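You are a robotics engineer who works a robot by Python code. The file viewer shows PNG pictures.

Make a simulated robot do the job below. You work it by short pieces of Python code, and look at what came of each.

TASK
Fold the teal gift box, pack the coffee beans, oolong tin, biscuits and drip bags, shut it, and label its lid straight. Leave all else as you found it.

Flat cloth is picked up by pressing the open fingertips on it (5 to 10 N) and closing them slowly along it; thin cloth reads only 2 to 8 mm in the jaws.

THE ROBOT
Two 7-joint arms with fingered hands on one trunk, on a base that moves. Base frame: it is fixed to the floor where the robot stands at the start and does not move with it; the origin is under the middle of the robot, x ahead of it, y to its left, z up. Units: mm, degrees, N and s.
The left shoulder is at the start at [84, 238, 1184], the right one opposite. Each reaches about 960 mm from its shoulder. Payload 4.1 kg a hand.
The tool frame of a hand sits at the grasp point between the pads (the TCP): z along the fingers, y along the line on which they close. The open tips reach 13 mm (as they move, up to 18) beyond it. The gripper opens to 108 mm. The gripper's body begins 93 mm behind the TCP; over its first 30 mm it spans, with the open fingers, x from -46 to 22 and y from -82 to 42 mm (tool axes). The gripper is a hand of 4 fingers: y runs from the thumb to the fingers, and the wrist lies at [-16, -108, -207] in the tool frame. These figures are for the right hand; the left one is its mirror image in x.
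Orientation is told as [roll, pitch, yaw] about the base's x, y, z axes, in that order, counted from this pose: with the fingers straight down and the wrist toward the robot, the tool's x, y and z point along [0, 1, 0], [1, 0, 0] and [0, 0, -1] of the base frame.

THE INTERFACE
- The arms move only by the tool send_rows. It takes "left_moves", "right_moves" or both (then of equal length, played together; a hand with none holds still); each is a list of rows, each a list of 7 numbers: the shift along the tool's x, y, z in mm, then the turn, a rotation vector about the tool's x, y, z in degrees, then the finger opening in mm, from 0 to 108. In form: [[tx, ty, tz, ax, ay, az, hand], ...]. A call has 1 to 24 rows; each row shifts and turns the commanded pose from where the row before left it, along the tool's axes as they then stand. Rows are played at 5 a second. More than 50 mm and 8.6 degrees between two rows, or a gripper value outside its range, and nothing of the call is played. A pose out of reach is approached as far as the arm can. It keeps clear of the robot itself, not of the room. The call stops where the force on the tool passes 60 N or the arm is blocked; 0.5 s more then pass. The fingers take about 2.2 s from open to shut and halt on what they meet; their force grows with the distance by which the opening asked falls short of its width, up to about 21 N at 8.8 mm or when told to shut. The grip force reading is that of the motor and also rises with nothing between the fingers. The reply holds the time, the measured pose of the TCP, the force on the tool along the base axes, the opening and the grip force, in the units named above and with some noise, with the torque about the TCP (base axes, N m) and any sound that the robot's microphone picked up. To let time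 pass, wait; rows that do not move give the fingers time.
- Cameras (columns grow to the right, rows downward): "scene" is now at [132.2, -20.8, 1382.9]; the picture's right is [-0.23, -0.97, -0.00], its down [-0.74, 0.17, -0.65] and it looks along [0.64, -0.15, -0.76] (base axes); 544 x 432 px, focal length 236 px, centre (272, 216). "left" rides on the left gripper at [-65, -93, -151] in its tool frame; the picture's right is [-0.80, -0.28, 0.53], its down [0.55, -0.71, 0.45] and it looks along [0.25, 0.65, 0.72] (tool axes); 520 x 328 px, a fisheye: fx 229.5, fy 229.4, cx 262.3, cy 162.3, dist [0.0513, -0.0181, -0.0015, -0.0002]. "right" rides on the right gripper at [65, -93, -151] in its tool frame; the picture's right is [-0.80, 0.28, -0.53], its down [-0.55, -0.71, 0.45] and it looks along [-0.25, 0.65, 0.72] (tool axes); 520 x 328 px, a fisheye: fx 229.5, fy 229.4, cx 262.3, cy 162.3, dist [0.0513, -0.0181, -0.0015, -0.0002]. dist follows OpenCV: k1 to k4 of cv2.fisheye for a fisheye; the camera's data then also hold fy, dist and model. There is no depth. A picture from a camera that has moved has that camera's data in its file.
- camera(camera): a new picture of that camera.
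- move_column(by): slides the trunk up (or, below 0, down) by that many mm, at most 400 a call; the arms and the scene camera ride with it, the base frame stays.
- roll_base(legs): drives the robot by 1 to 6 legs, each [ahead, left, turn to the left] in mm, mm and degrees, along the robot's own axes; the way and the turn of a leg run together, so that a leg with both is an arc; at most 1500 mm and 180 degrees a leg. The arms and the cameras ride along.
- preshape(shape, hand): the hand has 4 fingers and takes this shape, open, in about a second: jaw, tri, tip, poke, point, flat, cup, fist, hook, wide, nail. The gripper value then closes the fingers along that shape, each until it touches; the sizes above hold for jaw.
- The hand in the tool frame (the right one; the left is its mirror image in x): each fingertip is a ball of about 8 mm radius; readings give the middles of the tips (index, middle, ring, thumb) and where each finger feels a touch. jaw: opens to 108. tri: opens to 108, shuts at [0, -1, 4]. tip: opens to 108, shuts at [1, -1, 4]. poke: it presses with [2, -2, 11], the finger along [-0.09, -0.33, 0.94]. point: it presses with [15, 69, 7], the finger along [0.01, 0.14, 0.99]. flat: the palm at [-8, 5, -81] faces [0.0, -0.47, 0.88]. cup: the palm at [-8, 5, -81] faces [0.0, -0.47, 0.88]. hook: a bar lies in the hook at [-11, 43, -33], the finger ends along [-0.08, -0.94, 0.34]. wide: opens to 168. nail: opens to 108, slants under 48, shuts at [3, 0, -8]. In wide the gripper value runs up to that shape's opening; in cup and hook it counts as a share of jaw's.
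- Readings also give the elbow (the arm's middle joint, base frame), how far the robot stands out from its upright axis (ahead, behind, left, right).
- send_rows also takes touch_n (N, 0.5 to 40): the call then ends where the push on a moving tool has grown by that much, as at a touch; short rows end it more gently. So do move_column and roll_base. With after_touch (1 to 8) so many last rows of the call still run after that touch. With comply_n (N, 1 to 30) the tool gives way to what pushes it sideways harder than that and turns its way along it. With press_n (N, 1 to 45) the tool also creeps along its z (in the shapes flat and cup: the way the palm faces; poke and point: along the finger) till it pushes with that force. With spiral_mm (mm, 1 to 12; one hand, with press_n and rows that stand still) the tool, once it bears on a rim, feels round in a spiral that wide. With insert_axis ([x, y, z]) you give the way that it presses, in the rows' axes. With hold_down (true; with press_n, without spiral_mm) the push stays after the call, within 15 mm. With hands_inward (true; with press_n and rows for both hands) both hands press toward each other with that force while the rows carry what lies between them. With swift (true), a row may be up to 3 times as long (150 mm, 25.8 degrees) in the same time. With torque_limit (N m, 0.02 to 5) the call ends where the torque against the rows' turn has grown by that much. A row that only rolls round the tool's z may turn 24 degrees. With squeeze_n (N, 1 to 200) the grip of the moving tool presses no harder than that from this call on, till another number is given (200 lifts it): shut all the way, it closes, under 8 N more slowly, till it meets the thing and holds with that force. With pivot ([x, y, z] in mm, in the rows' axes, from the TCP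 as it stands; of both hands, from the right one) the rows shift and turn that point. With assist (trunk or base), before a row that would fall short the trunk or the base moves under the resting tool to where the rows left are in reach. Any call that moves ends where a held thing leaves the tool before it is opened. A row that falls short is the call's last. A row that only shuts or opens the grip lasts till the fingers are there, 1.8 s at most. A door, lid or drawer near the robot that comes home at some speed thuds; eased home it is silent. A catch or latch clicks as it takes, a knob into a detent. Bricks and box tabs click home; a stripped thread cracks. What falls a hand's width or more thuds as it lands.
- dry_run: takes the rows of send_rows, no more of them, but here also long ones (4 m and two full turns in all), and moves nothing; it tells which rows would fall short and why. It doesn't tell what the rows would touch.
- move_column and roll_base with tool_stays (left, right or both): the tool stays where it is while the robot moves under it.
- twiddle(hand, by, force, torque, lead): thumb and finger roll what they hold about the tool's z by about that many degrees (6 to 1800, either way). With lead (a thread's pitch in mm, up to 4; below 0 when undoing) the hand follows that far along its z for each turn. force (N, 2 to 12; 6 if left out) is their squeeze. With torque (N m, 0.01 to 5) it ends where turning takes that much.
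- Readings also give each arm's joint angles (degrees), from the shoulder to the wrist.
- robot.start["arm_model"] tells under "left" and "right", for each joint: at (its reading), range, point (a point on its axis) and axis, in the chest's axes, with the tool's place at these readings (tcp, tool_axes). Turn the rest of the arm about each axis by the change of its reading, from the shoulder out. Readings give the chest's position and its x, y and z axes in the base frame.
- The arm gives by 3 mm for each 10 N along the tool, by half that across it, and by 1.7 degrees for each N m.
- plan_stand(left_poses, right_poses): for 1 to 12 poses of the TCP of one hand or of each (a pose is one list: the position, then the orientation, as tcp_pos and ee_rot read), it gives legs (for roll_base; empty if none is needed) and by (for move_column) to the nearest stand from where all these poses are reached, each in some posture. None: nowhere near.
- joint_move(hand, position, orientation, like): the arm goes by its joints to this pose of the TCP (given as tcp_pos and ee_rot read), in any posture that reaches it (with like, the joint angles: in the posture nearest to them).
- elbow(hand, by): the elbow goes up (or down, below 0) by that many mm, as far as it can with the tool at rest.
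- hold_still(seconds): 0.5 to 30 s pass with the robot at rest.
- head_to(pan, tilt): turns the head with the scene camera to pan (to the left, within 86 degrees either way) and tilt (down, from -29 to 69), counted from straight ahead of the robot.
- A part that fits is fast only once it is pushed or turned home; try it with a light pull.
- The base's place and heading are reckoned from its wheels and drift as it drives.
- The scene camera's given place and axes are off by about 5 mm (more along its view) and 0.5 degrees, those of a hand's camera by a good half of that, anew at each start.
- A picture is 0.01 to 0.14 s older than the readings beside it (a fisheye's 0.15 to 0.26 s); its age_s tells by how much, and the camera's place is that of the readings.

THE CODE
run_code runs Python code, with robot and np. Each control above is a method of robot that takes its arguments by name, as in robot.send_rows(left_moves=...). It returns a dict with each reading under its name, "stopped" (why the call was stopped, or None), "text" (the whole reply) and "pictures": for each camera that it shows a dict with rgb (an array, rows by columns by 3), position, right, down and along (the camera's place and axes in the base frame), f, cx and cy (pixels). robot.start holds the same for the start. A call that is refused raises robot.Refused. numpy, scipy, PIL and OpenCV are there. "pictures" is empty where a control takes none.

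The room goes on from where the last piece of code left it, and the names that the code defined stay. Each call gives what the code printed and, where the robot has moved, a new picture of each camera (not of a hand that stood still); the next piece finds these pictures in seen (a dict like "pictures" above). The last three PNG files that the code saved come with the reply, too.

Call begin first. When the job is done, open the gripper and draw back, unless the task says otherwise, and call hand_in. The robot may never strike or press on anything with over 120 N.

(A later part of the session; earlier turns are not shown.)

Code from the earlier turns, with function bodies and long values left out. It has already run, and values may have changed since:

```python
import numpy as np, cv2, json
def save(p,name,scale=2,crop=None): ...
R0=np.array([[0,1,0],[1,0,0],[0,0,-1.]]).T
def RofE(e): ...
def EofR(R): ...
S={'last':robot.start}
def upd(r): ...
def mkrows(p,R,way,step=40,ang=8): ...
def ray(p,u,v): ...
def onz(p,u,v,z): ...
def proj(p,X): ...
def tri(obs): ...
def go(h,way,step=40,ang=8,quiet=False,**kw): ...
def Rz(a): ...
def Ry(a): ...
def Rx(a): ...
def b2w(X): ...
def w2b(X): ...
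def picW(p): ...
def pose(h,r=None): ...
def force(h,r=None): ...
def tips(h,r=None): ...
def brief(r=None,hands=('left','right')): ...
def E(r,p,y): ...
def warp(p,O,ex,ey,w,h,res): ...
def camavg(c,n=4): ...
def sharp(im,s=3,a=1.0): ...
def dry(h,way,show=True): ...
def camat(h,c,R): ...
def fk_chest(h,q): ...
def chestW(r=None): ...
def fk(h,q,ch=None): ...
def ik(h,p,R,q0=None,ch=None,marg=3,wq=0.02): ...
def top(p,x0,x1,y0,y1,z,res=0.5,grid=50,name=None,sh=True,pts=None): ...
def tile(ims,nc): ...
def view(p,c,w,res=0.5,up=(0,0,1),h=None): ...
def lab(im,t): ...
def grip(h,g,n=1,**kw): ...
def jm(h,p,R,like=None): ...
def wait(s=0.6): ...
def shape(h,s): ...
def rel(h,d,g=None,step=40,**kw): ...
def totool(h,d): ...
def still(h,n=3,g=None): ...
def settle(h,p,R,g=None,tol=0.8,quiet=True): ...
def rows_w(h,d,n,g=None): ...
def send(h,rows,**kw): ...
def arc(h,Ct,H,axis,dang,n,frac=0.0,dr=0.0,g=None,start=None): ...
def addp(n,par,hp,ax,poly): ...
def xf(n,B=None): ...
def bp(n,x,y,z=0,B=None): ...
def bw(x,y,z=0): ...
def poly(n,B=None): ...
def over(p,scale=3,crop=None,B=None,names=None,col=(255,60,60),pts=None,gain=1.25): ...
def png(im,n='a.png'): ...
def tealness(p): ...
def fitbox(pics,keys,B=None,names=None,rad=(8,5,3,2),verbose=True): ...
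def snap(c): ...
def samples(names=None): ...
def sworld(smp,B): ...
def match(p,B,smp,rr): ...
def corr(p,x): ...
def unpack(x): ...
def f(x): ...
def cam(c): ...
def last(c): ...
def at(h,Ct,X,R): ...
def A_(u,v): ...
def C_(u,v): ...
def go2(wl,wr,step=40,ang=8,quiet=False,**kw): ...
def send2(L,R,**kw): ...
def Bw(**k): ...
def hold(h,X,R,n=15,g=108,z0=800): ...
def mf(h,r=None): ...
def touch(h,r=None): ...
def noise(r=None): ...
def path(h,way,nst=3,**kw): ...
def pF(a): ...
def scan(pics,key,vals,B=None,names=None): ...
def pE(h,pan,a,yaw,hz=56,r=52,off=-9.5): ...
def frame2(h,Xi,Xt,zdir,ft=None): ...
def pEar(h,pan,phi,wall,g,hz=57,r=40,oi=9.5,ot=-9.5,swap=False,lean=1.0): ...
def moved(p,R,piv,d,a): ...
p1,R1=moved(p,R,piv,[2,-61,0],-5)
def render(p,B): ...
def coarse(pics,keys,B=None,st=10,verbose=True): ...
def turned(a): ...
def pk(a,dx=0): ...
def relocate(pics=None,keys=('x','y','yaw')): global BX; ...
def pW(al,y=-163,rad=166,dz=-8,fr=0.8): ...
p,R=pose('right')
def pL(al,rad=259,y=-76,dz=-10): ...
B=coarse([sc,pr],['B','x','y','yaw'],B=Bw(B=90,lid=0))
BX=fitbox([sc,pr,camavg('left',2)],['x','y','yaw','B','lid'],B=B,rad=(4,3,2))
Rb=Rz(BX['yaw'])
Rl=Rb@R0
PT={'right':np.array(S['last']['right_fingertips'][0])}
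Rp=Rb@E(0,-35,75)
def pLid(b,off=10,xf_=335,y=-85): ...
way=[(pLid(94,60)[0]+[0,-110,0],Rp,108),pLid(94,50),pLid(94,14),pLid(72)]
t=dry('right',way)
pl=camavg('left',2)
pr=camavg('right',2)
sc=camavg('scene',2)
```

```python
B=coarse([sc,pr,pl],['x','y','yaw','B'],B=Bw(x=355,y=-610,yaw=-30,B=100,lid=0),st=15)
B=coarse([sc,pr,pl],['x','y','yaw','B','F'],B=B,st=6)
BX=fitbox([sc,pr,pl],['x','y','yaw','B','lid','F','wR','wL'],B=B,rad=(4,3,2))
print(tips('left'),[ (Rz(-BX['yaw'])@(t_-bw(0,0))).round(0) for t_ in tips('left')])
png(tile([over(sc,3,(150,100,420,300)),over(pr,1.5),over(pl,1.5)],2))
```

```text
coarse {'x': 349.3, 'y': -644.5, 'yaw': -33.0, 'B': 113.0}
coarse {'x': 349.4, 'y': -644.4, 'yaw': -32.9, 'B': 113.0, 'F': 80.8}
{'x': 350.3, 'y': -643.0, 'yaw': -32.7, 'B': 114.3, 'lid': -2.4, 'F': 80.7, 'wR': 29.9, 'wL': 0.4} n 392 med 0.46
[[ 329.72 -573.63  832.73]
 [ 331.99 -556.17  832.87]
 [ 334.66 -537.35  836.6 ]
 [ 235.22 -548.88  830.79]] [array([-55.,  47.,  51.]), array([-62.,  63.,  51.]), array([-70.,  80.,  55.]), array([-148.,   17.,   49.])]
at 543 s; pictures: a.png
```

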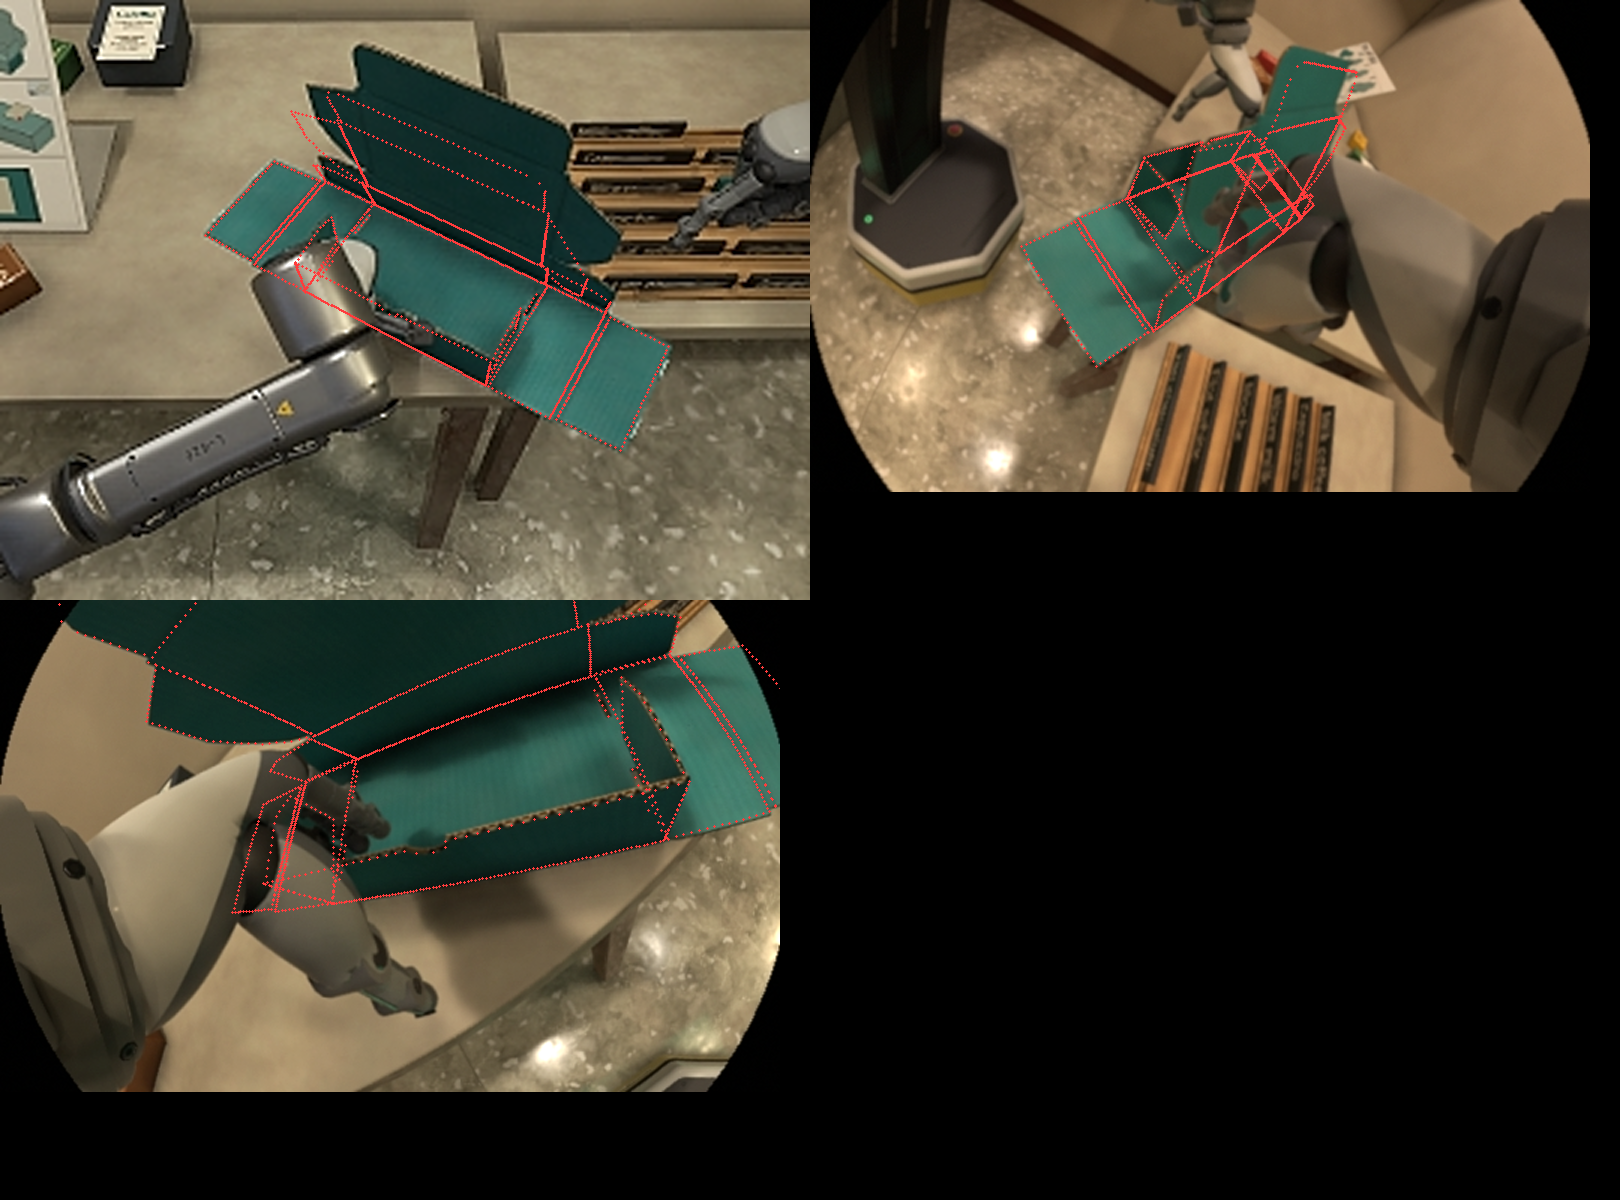

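```python
r=rel('left',[-4,0,50],step=10)
wait(1.5)
pl=camavg('left',2); pr=camavg('right',2); sc=camavg('scene',2)
B=coarse([sc,pr,pl],['x','y','yaw','B','F'],st=6)
BX=fitbox([sc,pr,pl],['x','y','yaw','B','lid','F','wR','wL'],B=B,rad=(4,3,2))
png(tile([over(sc,3,(150,100,420,300)),over(pl,1.5)],2))
```

```text
t 544.6 stopped None
  left [ 264.2 -557.1  879.2] [-0.2 -0.2 -8.4] F [ 0.1 -0.   0. ] w 103.7 gf 0.0 jaw elb [ -12. -252.  961.]
coarse {'x': 349.3, 'y': -643.7, 'yaw': -32.6, 'B': 104.8, 'F': 87.5}
{'x': 350.3, 'y': -644.4, 'yaw': -32.9, 'B': 103.4, 'lid': -0.3, 'F': 84.7, 'wR': 12.5, 'wL': 3.3} n 574 med 0.44
at 546 s; pictures: scene, left, a.png
```

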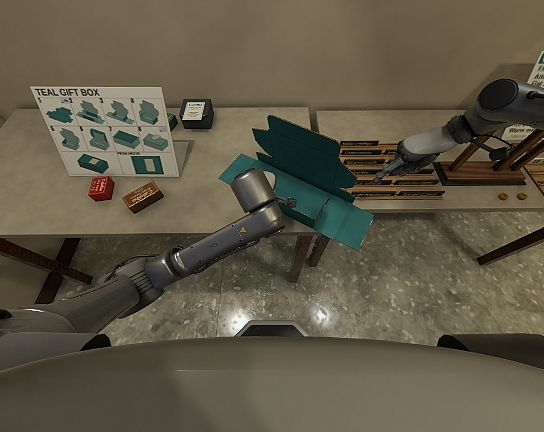

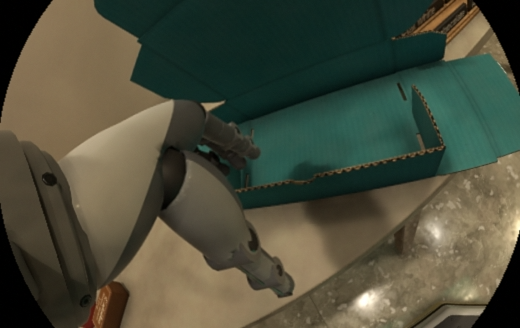

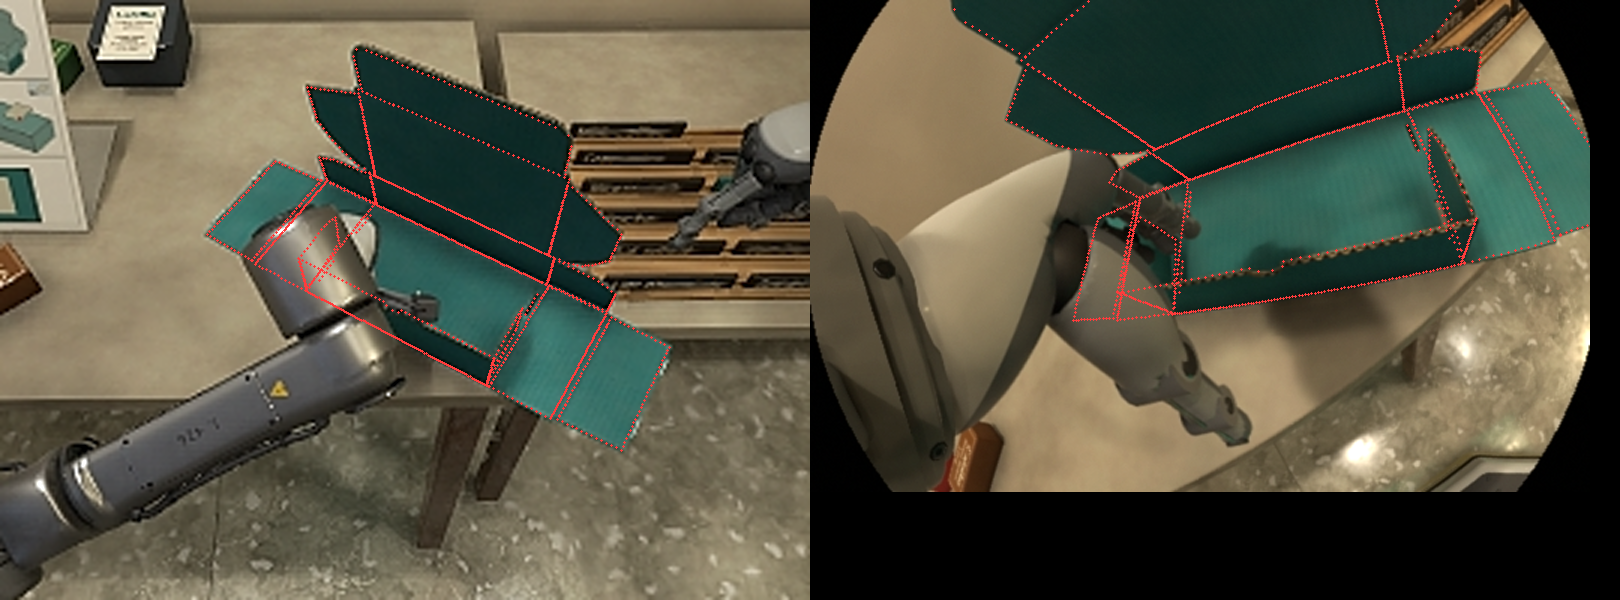

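```python
def loc(X): return (Rz(-BX['yaw'])@(np.array(X)-bw(0,0))).round(1)
def guard(h,way,n=4,step=5,nst=2):
    r=path(h,way,step=step,nst=nst,touch_n=n); return r
Rb=Rz(BX['yaw']); Rg=Rb@E(0,-5,0); X=bp('F',-81-52,45,0)
r=go('left',[(X+[0,0,55],Rg,50)]); settle('left',X+[0,0,45],Rg,50)
r=guard('left',[(X,Rg,50)]); print(touch('left'))
assert not r['stopped']
r=grip('left',0,2,squeeze_n=200); wait(0.3); brief(hands=('left',))
p,R=pose('left'); print(p)
p1=np.array([228.,-468,p[2]])
r=path('left',[(p1,Rz(33)@R,0)],step=4,ang=1.5); brief(hands=('left',))
wait(0.8); pl=camavg('left',2); pr=camavg('right',2); sc=camavg('scene',2)
B=coarse([sc,pr,pl],['x','y','yaw'],B=Bw(x=308,y=-520,yaw=-8),st=12)
BX=fitbox([sc,pr,pl],['x','y','yaw','B','F'],B=B,rad=(4,3,2))
```

```text
t 547.4 stopped None
  left [ 303.8 -560.5  889.1] [  0.   -5.1 -32.9] F [ 0.1 -0.  -0.4] w 56.6 gf 6.3 jaw elb [  25. -202. 1001.]
None
Traceback (most recent call last):
  File "code62", line 9, in <module>
    r=grip('left',0,2,squeeze_n=200); wait(0.3); brief(hands=('left',))
                                      ~~~~^^^^^
  File "code16", line 6, in wait
    def wait(s=0.6): return upd(robot.hold_still(seconds=s))
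                                ~~~~~~~~~~~~~~~~^^^^^^^^^^^
Refused: 0.3 is not a number from 0.5 to 30
at 555 s; pictures: scene, left
```

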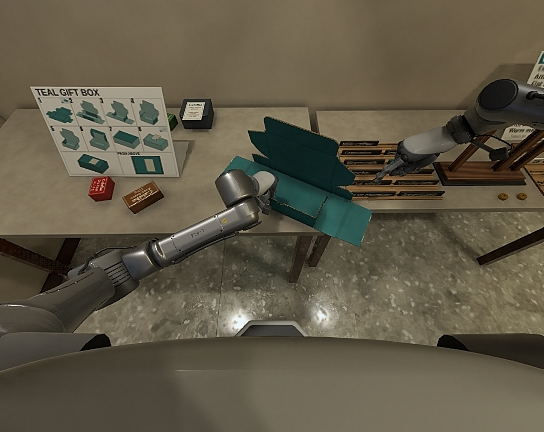

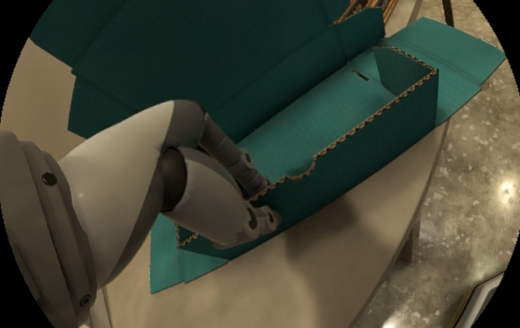

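```python
wait(0.5); brief(hands=('left',))
p,R=pose('left'); print(p)
p1=np.array([228.,-468,p[2]])
r=path('left',[(p1,Rz(33)@R,0)],step=4,ang=1.5); brief(hands=('left',))
wait(0.8); pl=camavg('left',2); pr=camavg('right',2); sc=camavg('scene',2)
B=coarse([sc,pr,pl],['x','y','yaw'],B=Bw(x=308,y=-520,yaw=-8),st=12)
BX=fitbox([sc,pr,pl],['x','y','yaw','B','F'],B=B,rad=(4,3,2))
```

```text
t 555.6 stopped None
  left [ 303.9 -558.7  832.9] [ -0.4  -5.  -32.5] F [0.6 0.3 0. ] w 0.1 gf 20.9 jaw elb [   1. -206.  984.]
   > left_touch: [[-8.6, -1.5, 4.2], [9.5, -2.7, 3.3], [28.1, -4.2, 0.5], [0.7, -4.7, 3.0]]
[ 303.93 -558.69  832.9 ]
t 563.2 stopped None
  left [ 226.1 -469.6  832.9] [ 0.1 -5.   0.1] F [-0.  -0.4  0.1] w 0.1 gf 21.1 jaw elb [-110. -204.  936.]
   > left_touch: [[-8.9, -2.4, 4.3], [9.2, -3.0, 4.4], [27.7, -3.2, 0.0], [1.0, -6.0, 3.4]]
coarse {'x': 307.0, 'y': -511.1, 'yaw': 1.9}
{'x': 307.2, 'y': -512.4, 'yaw': 1.9, 'B': 104.6, 'F': 90.8} n 595 med 0.51
at 564 s; pictures: scene, left
```

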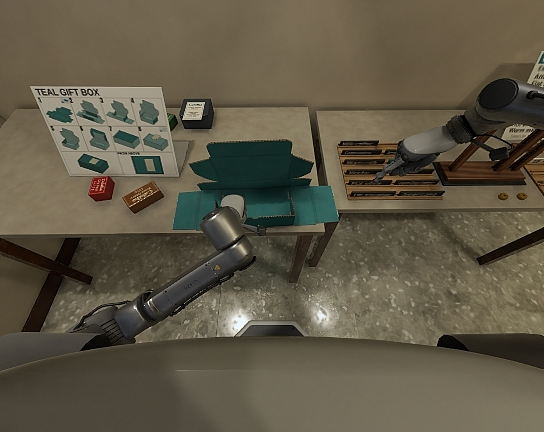

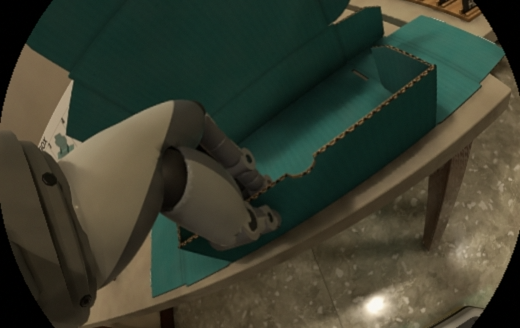

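```python
Rb=Rz(BX['yaw']); Rp=Rb@E(0,-35,75)
way=[(pLid(104,50)[0]+[0,-130,0],Rp,108),pLid(104,40),pLid(104,14)]+[pLid(b) for b in (98,92,86,80,74,68)]
t=dry('right',way); assert 'every row' in t
r=go('right',way[:2]); r=path('right',way[2:],step=8); print(mf('right'),touch('right'),mf('left'))
pr=camavg('right',1); sc=camavg('scene',2); B=coarse([sc,pr],['B','lid'],B=Bw(B=70))
r=path('right',[pLid(b) for b in (72,76,80,84,88,92,96)],step=8); print(mf('right'),touch('right'))
r=path('right',[pLid(100,30),(pLid(100,30)[0]+[0,-120,0],Rp,108)],step=20)
wait(1); pl=camavg('left',2); pr=camavg('right',2); sc=camavg('scene',2)
B=coarse([sc,pr,pl],['B','lid'],B=Bw(B=85)); BX=fitbox([sc,pr,pl],['x','y','yaw','B','lid','wR','wL'],B=B,rad=(4,3,2))
```

```text
every row is in reach
right fingertips at the last pose, as now bent (base frame): [[642.0, -406.0, 1020.0], [678.0, -500.0, 1028.0], [694.0, -504.0, 1032.0], [651.0, -450.0, 1026.0]]
t 566.3 stopped None
  right [ 294.  -654.8  977.8] [  0.1 -34.7  76.9] F [-0.2 -0.6  0.8] w 103.5 gf 0.0 point elb [   27. -1087.  1192.]
   > left_touch: [[-9.2, -2.0, 4.5], [8.7, -2.6, 2.5], [26.8, -3.8, -0.2], [-0.3, -5.6, 3.2]]
[-0.3 -0.3  0.2] None [ 0.3 -0.3  0.3]
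coarse {'B': 69.0, 'lid': 0.5}
[-0.2 -0.1 -0. ] None
coarse {'B': 83.7, 'lid': 9.8}
{'x': 308.4, 'y': -506.3, 'yaw': 5.5, 'B': 87.9, 'lid': -3.2, 'wR': 15.3, 'wL': 2.6} n 651 med 0.51
at 583 s; pictures: scene, right
```

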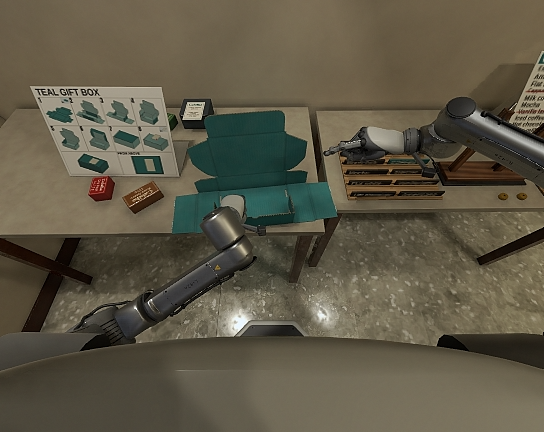

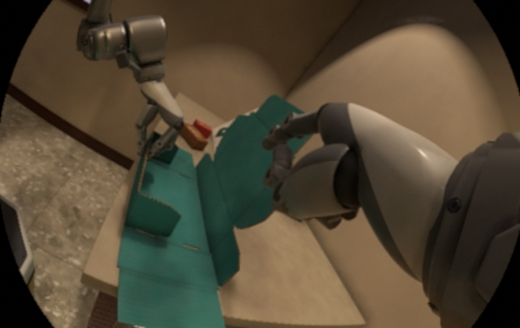

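```python
r=grip('left',45,2); r=rel('left',[-2,0,60],step=15,quiet=True); grip('left',88)
wait(0.6); pl=camavg('left',2); pr=camavg('right',2); sc=camavg('scene',2)
BX=fitbox([sc,pr,pl],['x','y','yaw','B','lid','F'],rad=(6,4,3,2))
Rb=Rz(BX['yaw']); Rl=Rb@R0
r=go('left',[(bw(0,15,105),Rl,88)],quiet=True); settle('left',bw(4,15,100),Rl)
print([loc(t_) for t_ in tips('left')])
r=guard('left',[(bw(6,15,17),Rl,88)],n=3); print(mf('left'),touch('left'))
assert not r['stopped']
r=send('left',still('left',7),press_n=14,hold_down=True); brief(hands=('left',)); print([loc(t_) for t_ in tips('left')])
pl=camavg('left',2); pr=camavg('right',2); sc=camavg('scene',2)
BX=fitbox([sc,pr,pl],['x','y','yaw','B','lid'],rad=(6,4,3,2))
png(tile([over(pr,1.5),over(pl,1.5)],2))
```

```text
{'x': 307.6, 'y': -506.0, 'yaw': 5.5, 'B': 86.7, 'lid': -1.5, 'F': 90.0} n 659 med 0.5
[array([56.5,  4.9, 94.1]), array([57. , 23.5, 94.2]), array([58.3, 41.1, 98.8]), array([-46.1,  20.1,  95.5])]
[-0.1  0.1 -0.5] None
t 596.7 stopped None
  left [ 313.5 -491.2  795. ] [-0.1 -1.   5.3] F [-2.1  1.2 15.3] w 89.4 gf 0.0 jaw elb [ -44. -259.  945.]
   > left_touch: [-, [11.6, 51.3, 13.3], -, [3.2, -59.4, 11.2]]
[array([57.7,  5.9,  9.8]), array([57.3, 24.1, 10.5]), array([60.2, 40.8, 14.3]), array([-44.2,  20.3,   9.4])]
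{'x': 308.0, 'y': -506.8, 'yaw': 5.6, 'B': 87.2, 'lid': -2.4} n 500 med 0.42
at 597 s; pictures: scene, left, a.png
```

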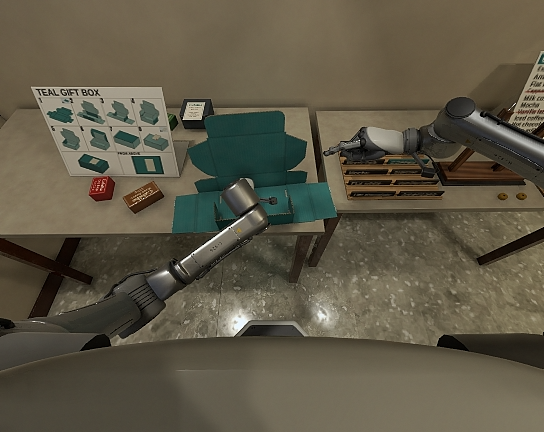

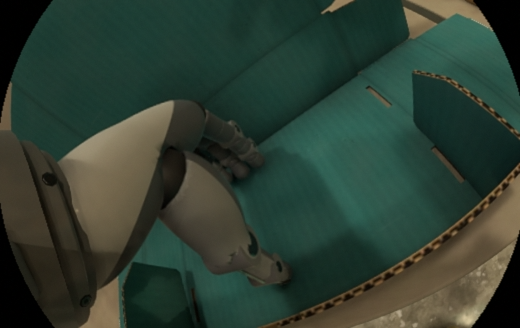

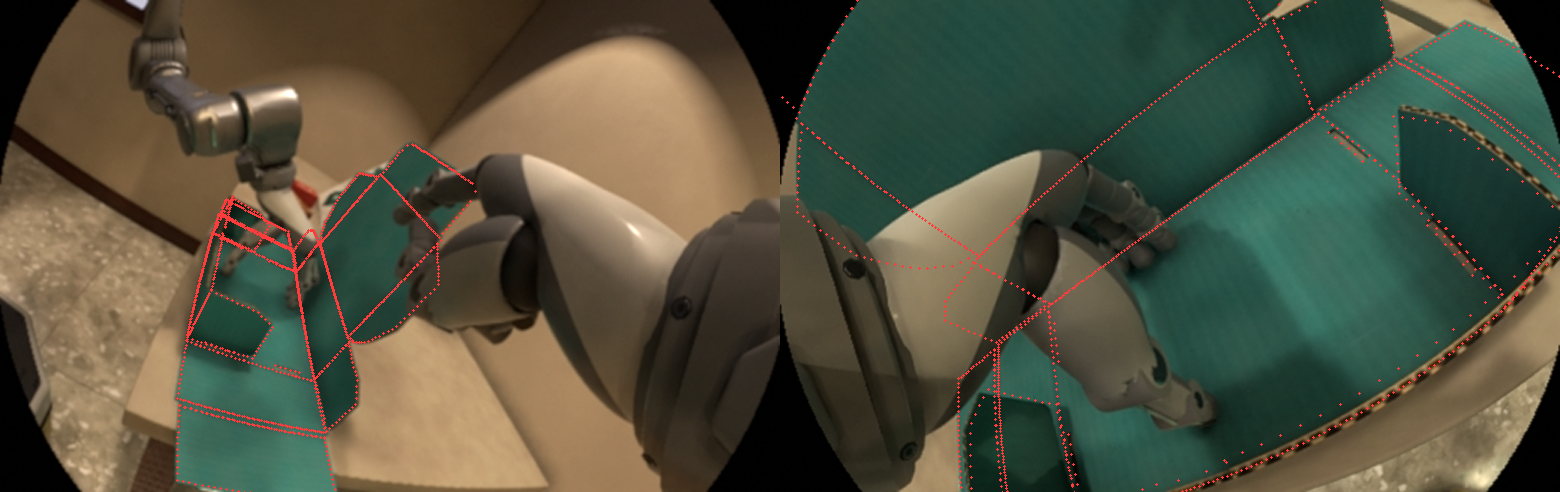

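```python
r=rel('left',[0,0,11],step=4,quiet=True)
r=path('left',[(bw(19,15,20),Rl,88)],step=3); print(mf('left'),touch('left'))
r=send('left',still('left',7),press_n=16,hold_down=True); brief(hands=('left',)); print([loc(t_) for t_ in tips('left')])
pr=camavg('right',2); sc=camavg('scene',2)
BX=fitbox([sc,pr],['x','y','yaw','B','lid'],rad=(6,4,3,2))
def pBE(h,pan,a,hz=50,r=54,off=-9.5,wall=None):
    s=1 if pan[2]=='L' else -1
    yaw=np.interp(a,[0,30,60,90,135],[100,90,72,60,50])*-s
    R=Rz(BX['yaw'])@E(0,5,yaw); B=Bw(**{pan:a}); B['B']=wall or BX['B']
    return at(h,PT[h],bp(pan,81+hz,s*(121.5+r),off,B),R),R,108
w0=pBE('right','eBR',0,off=-26)
way=[(w0[0]+[-30,-90,90],w0[1],108),(w0[0]+[0,-70,40],w0[1],108),(w0[0]+[0,-50,0],w0[1],108),w0]
t=dry('right',way+[pBE('right','eBR',a) for a in (0,45,90,133)]); assert 'every row' in t
r=go('right',way[:3]); settle('right',*way[2])
r=guard('right',[w0],n=3,step=10); print(mf('right'),touch('right'))
r=path('right',[pBE('right','eBR',a) for a in (0,9,18,27,36,45)],step=5); print(mf('right'),touch('right'),touch('left'))
pl=camavg('left',2); pr=camavg('right',2)
png(tile([over(pr,1.5,B=Bw(eBR=45)),over(pl,1.5,B=Bw(eBR=45))],2))
```

```text
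[-0.2  0.1  0. ] None
t 601.5 stopped None
  left [ 326.1 -490.9  794.7] [ 0.1 -1.   5.3] F [-2.9 -0.6 18. ] w 89.9 gf 0.1 jaw elb [ -35. -260.  951.]
   > left_touch: [-, [11.1, 50.7, 13.3], -, [3.3, -58.3, 10.9]]
[array([71.6,  5.9,  8.4]), array([69. , 23.7,  8.7]), array([72.4, 40.6, 14.1]), array([-32.4,  20. ,   9.6])]
{'x': 317.3, 'y': -504.8, 'yaw': 4.3, 'B': 86.3, 'lid': -2.6} n 449 med 0.39
right hand would fall short: row 2, 3, 4 (row 2: the arm is stretched; short by 6.0 mm and 0.0 degrees; another posture of the arm reaches the last pose; with assist the robot looks for a place from which the rows are in reach)
right fingertips at the last pose, as now bent (base frame): [[535.0, -445.0, 836.0], [540.0, -519.0, 903.0], [555.0, -526.0, 910.0], [530.0, -476.0, 867.0]]
Traceback (most recent call last):
  File "code66", line 14, in <module>
    t=dry('right',way+[pBE('right','eBR',a) for a in (0,45,90,133)]); assert 'every row' in t
                                                                             ^^^^^^^^^^^^^^^^
AssertionError
at 601 s; pictures: scene, left
```

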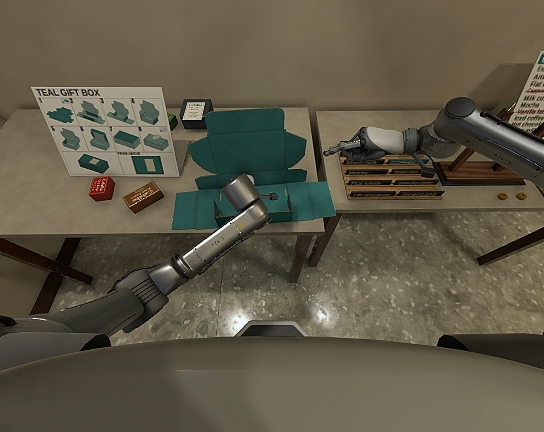

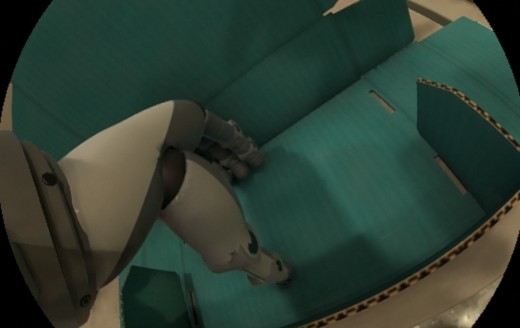

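```python
def pBE(h,pan,a,hz=50,r=54,off=-9.5,wall=None):
    s=1 if pan[2]=='L' else -1
    yaw=np.interp(a,[0,30,60,90,135],[82,78,70,60,50])*-s
    R=Rz(BX['yaw'])@E(0,5,yaw); B=Bw(**{pan:a}); B['B']=wall or BX['B']
    return at(h,PT[h],bp(pan,81+hz,s*(121.5+r),off,B),R),R,108
w0=pBE('right','eBR',0,off=-24)
way=[(w0[0]+[-30,-90,90],w0[1],108),(w0[0]+[0,-70,40],w0[1],108),(w0[0]+[0,-50,0],w0[1],108),w0]
t=dry('right',way+[pBE('right','eBR',a) for a in (0,45,90,133)]); assert 'every row' in t
r=go('right',way[:3]); settle('right',*way[2])
r=guard('right',[w0],n=3,step=10); print(mf('right'),touch('right'))
r=path('right',[pBE('right','eBR',a) for a in (0,9,18,27,36,45)],step=5); print(mf('right'),touch('right'),touch('left'))
pl=camavg('left',2); pr=camavg('right',2)
png(tile([over(pr,1.5,B=Bw(eBR=45)),over(pl,1.5,B=Bw(eBR=45))],2))
```

```text
every row is in reach
right fingertips at the last pose, as now bent (base frame): [[535.0, -445.0, 836.0], [540.0, -519.0, 903.0], [555.0, -526.0, 910.0], [530.0, -476.0, 868.0]]
t 604.0 stopped None
  right [ 448.6 -790.8  835.3] [ 0.2  4.8 86.1] F [-0.6  0.2 -0.2] w 103.5 gf 0.1 point elb [ 145. -940. 1180.]
   > left_touch: [-, [11.4, 52.8, 13.6], -, [3.4, -58.4, 10.4]]
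[0.3 0.4 0.3] None
[ 0.9 -0.4 -0.1] right_touch: [[22.6, 67.8, -18.5], -, -, -] left_touch: [-, [10.2, 53.3, 12.9], -, [2.7, -58.4, 11.3]]
at 613 s; pictures: scene, right, left, a.png
```

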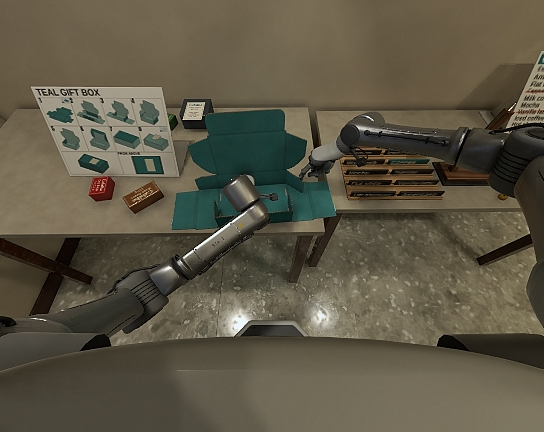

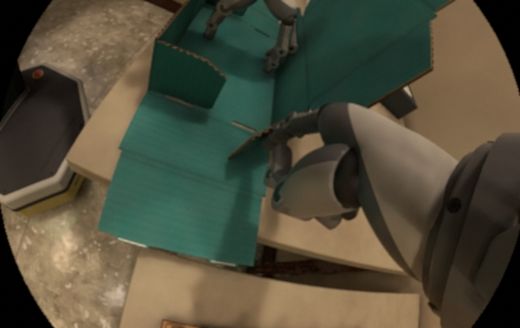

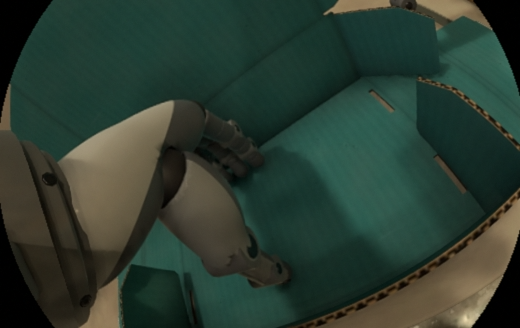

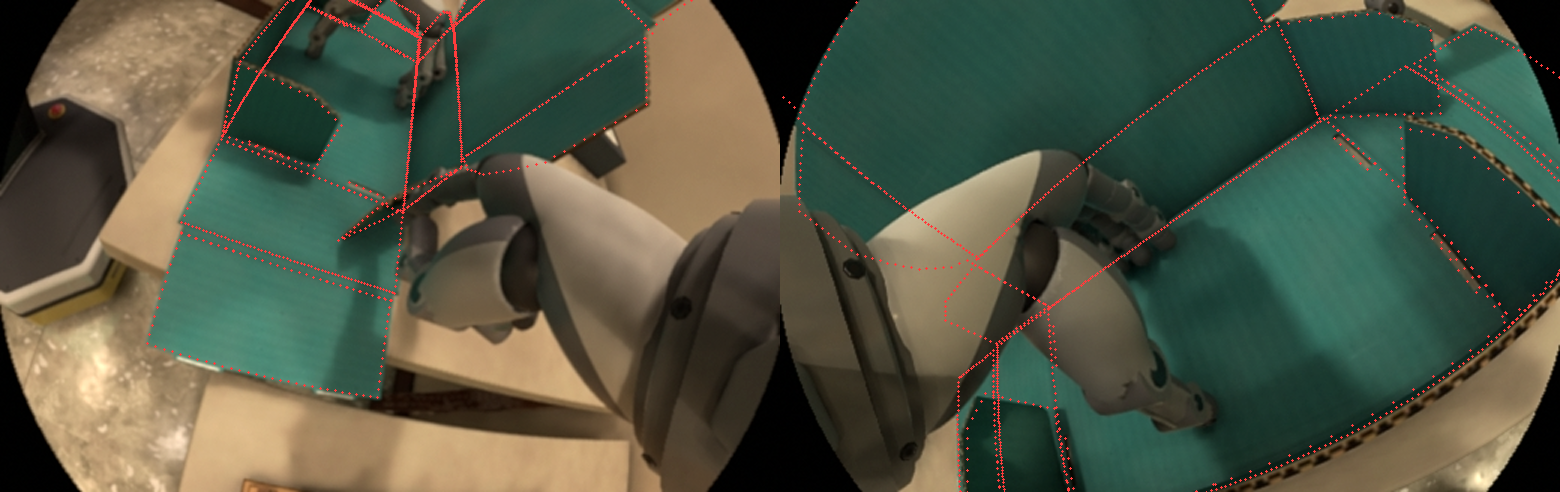

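```python
r=guard('right',[pBE('right','eBR',a) for a in np.linspace(53,133,11)],n=5,step=8); print(mf('right'),touch('right'),touch('left'))
pl=camavg('left',2); pr=camavg('right',2)
r=path('right',[pBE('right','eBR',a) for a in (120,107,94,80,66)],step=8); print(mf('right'),touch('right'))
p,R=pose('right'); r=go('right',[(p+[-20,-50,30],R,108),(p+[-50,-60,90],R,108)],quiet=True)
wait(0.6); pl2=camavg('left',2); pr2=camavg('right',2); BX['eBR']=90
png(tile([over(pr,1.5,B=Bw(eBR=133)),over(pl,1.5,B=Bw(eBR=133)),over(pr2,1.5),over(pl2,1.5)],2))
```

```text
[-0.5 -1.1  0.1] right_touch: [[12.3, 75.3, -3.1], -, -, -] left_touch: [-, [12.1, 53.1, 12.8], -, [3.0, -57.8, 10.4]]
[-0.3 -0.4 -0.3] None
at 624 s; pictures: scene, right, a.png
```

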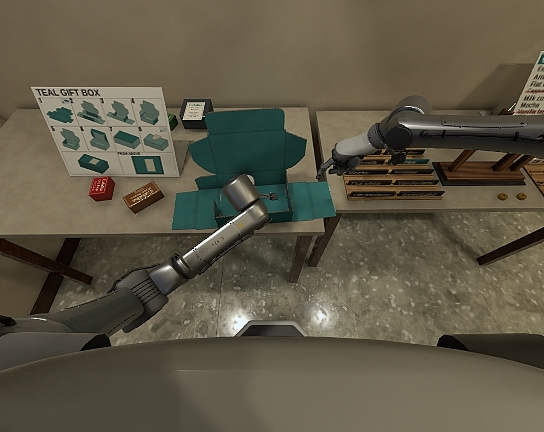

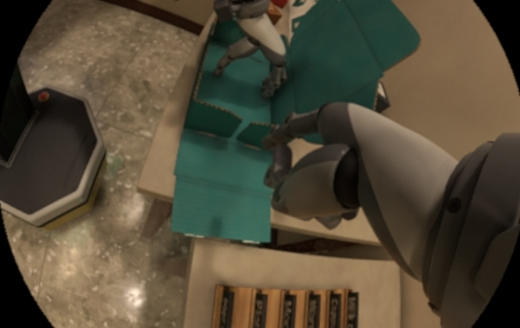

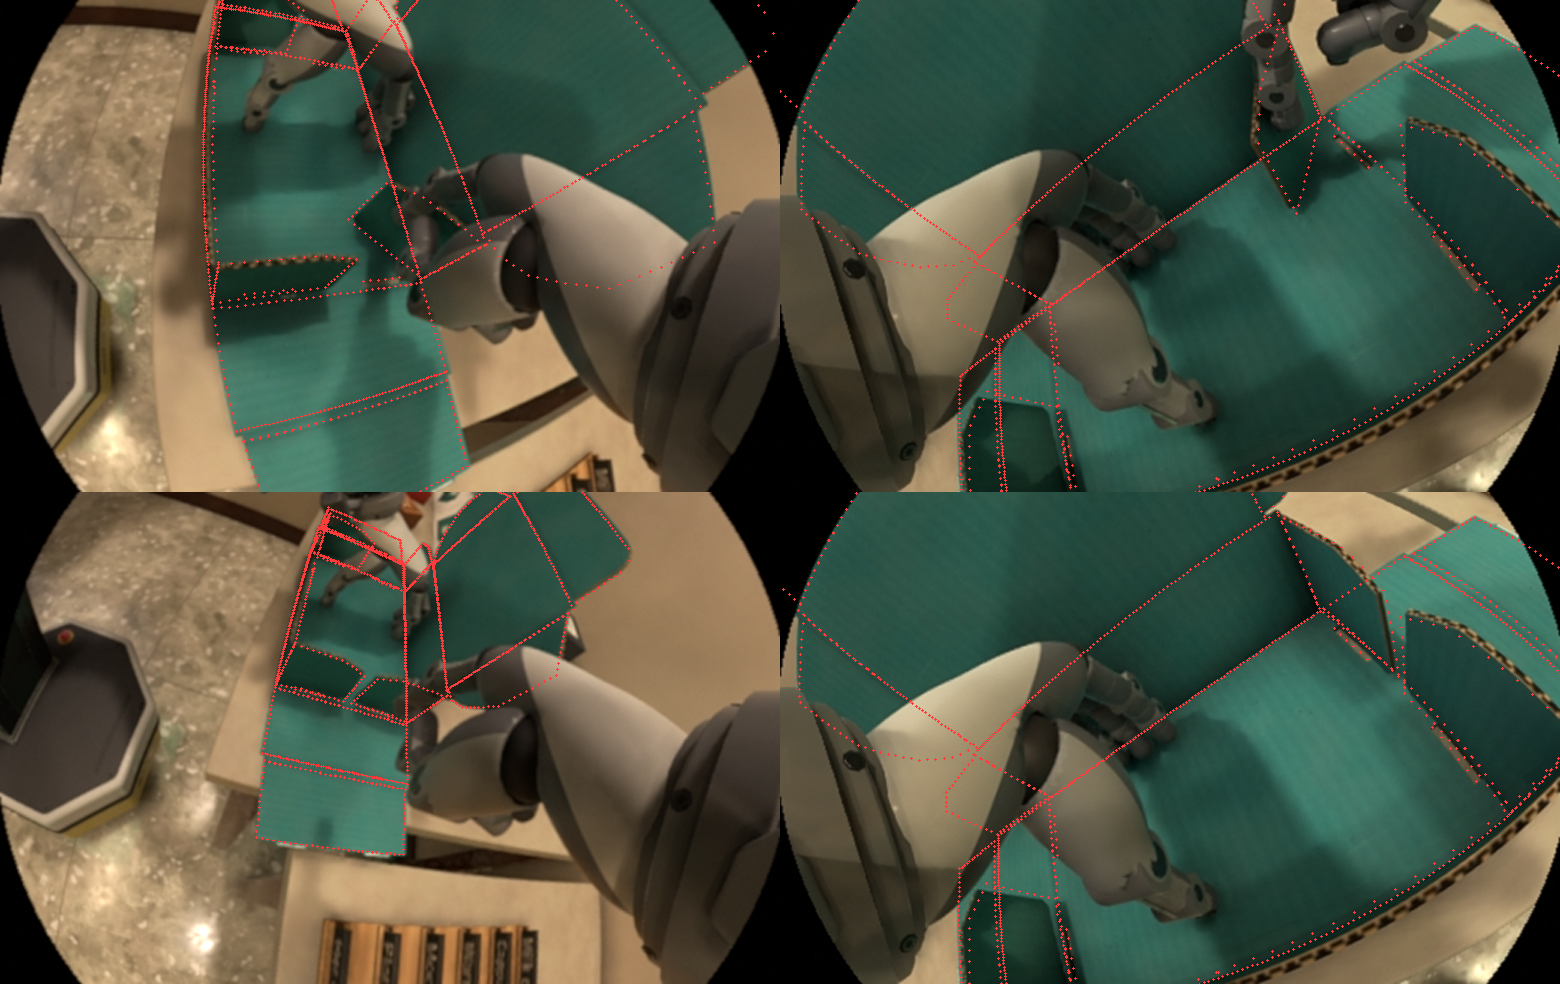

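```python
Rb=Rz(BX['yaw'])
r=rel('left',[0,0,10],step=4,quiet=True); r=rel('left',Rb@[-12,0,0],step=5,quiet=True); r=rel('left',[0,0,95],step=20,quiet=True)
r=go('left',[(bw(-40,200,130),Rb@E(0,0,-40),88),(bw(-10,300,130),Rb@E(0,5,-70),88)],quiet=True)
shape('left','point'); shape('right','jaw'); grip('right',88)
r=go('right',[(bw(-30,-180,130),Rb@E(0,0,30),88),(bw(-5,-15,110),Rb@R0,88)],quiet=True)
wait(0.6); PT['left']=np.array(S['last']['left_fingertips'][0]); print(PT)
pl=camavg('left',2); pr=camavg('right',2); sc=camavg('scene',2)
BX=fitbox([sc,pr,pl],['x','y','yaw','B','lid','F'],rad=(6,4,3,2)); Rb=Rz(BX['yaw']); Rl=Rb@R0
settle('right',bw(5,-15,100),Rl); print([loc(t_) for t_ in tips('right')])
r=guard('right',[(bw(6,-15,30),Rl,88),(bw(9,-15,18),Rl,88)],n=3); print(mf('right'),touch('right'))
assert not r['stopped']
r=send('right',still('right',7),press_n=16,hold_down=True); brief(hands=('right',)); print([loc(t_) for t_ in tips('right')])
pl=camavg('left',2); pr=camavg('right',2); sc=camavg('scene',2)
BX=fitbox([sc,pr,pl],['x','y','yaw','B','lid'],rad=(6,4,3,2))
w0=pBE('left','eBL',0,off=-24)
way=[(w0[0]+[-30,70,60],w0[1],108),(w0[0]+[0,55,20],w0[1],108),(w0[0]+[0,45,0],w0[1],108),w0]
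t=dry('left',way+[pBE('left','eBL',a) for a in (0,45,90,133)]); print(w0[0])
```

```text
{'right': array([14.9, 67.3,  0.5]), 'left': array([-15. ,  67.9,  -0.5])}
{'x': 318.9, 'y': -504.2, 'yaw': 4.4, 'B': 86.5, 'lid': -2.0, 'F': 89.0} n 593 med 0.61
[array([57.4, -6.2, 95.8]), array([ 57.1, -24.4,  96.1]), array([ 58. , -42.4, 100.2]), array([-46.9, -20.9,  98.2])]
[ 0.3 -0.3  0.2] None
t 645.6 stopped None
  right [ 330.  -517.5  795.1] [-0.4 -0.9  4.3] F [-0.1 -0.4 17.8] w 89.0 gf 5.6 jaw elb [  83. -850. 1042.]
   > right_touch: [-, [-9.9, 52.3, 12.4], -, [-3.0, -59.2, 11.2]]
[array([60.7, -5.2,  9.3]), array([ 62. , -24.3,  10.7]), array([ 62.4, -41.7,  14.1]), array([-42.4, -20.1,  10.4])]
{'x': 320.2, 'y': -504.3, 'yaw': 4.4, 'B': 86.4, 'lid': -3.3} n 506 med 0.54
every row is in reach
left fingertips at the last pose, as now bent (base frame): [[465.0, -277.0, 835.0], [415.0, -222.0, 902.0], [420.0, -207.0, 909.0], [440.0, -260.0, 866.0]]
[ 414.66 -251.7   835.29]
at 646 s; pictures: scene, right, left
```

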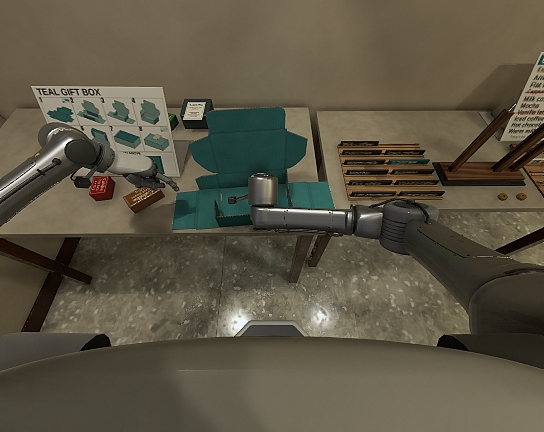

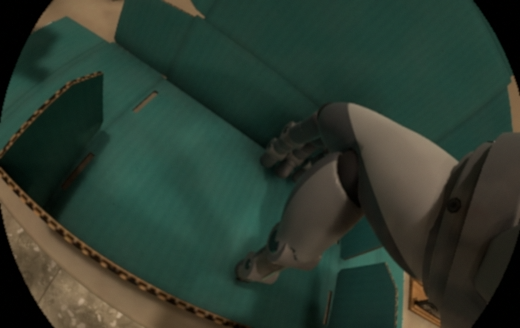

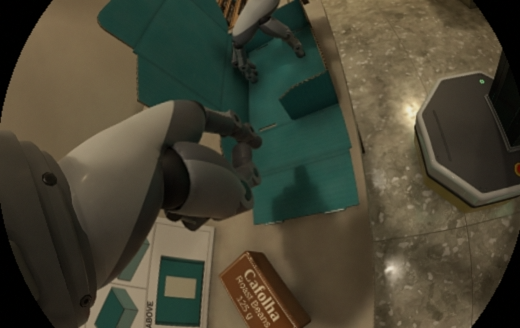

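```python
r=go('left',way[:2]); r=guard('left',way[2:3],n=3,step=10); settle('left',*way[2])
r=guard('left',[w0],n=3,step=10); print(mf('left'),touch('left')); assert not r['stopped']
r=guard('left',[pBE('left','eBL',a) for a in (0,9,18,27,36,45)],n=5,step=5); print(mf('left'),touch('left'))
assert not r['stopped']
r=guard('left',[pBE('left','eBL',a) for a in np.linspace(53,133,11)],n=5,step=8); print(mf('left'),touch('left'))
pl=camavg('left',1); pr=camavg('right',1)
r=path('left',[pBE('left','eBL',a) for a in (120,107,94,80,66)],step=8); print(mf('left'),touch('left'))
p,R=pose('left'); r=go('left',[(p+[-30,40,30],R,108),(p+[-70,50,90],R,108)],quiet=True)
wait(0.6); pl2=camavg('left',2); pr2=camavg('right',2); BX['eBL']=90
png(tile([over(pr,1.5,B=Bw(eBL=133)),over(pl,1.5,B=Bw(eBL=133)),over(pr2,1.5),over(pl2,1.5)],2))
```

```text
t 647.1 stopped None
  left [ 415.3 -198.1  856.9] [ -0.2   4.8 -77.6] F [0.7 0.2 0.8] w 0.0 gf 0.1 point elb [  70.  -89. 1122.]
   > right_touch: [-, [-10.2, 51.7, 11.9], -, [-2.7, -58.2, 11.1]]
[ 0.2 -0.1 -0.3] None
[ 0.5  0.8 -0. ] left_touch: [[-22.9, 70.1, -18.1], -, -, -]
[-0.6  1.3 -0.1] left_touch: [[-12.4, 74.8, -2.3], -, -, -]
[-0.   0.3 -0. ] None
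at 669 s; pictures: scene, right, left, a.png
```

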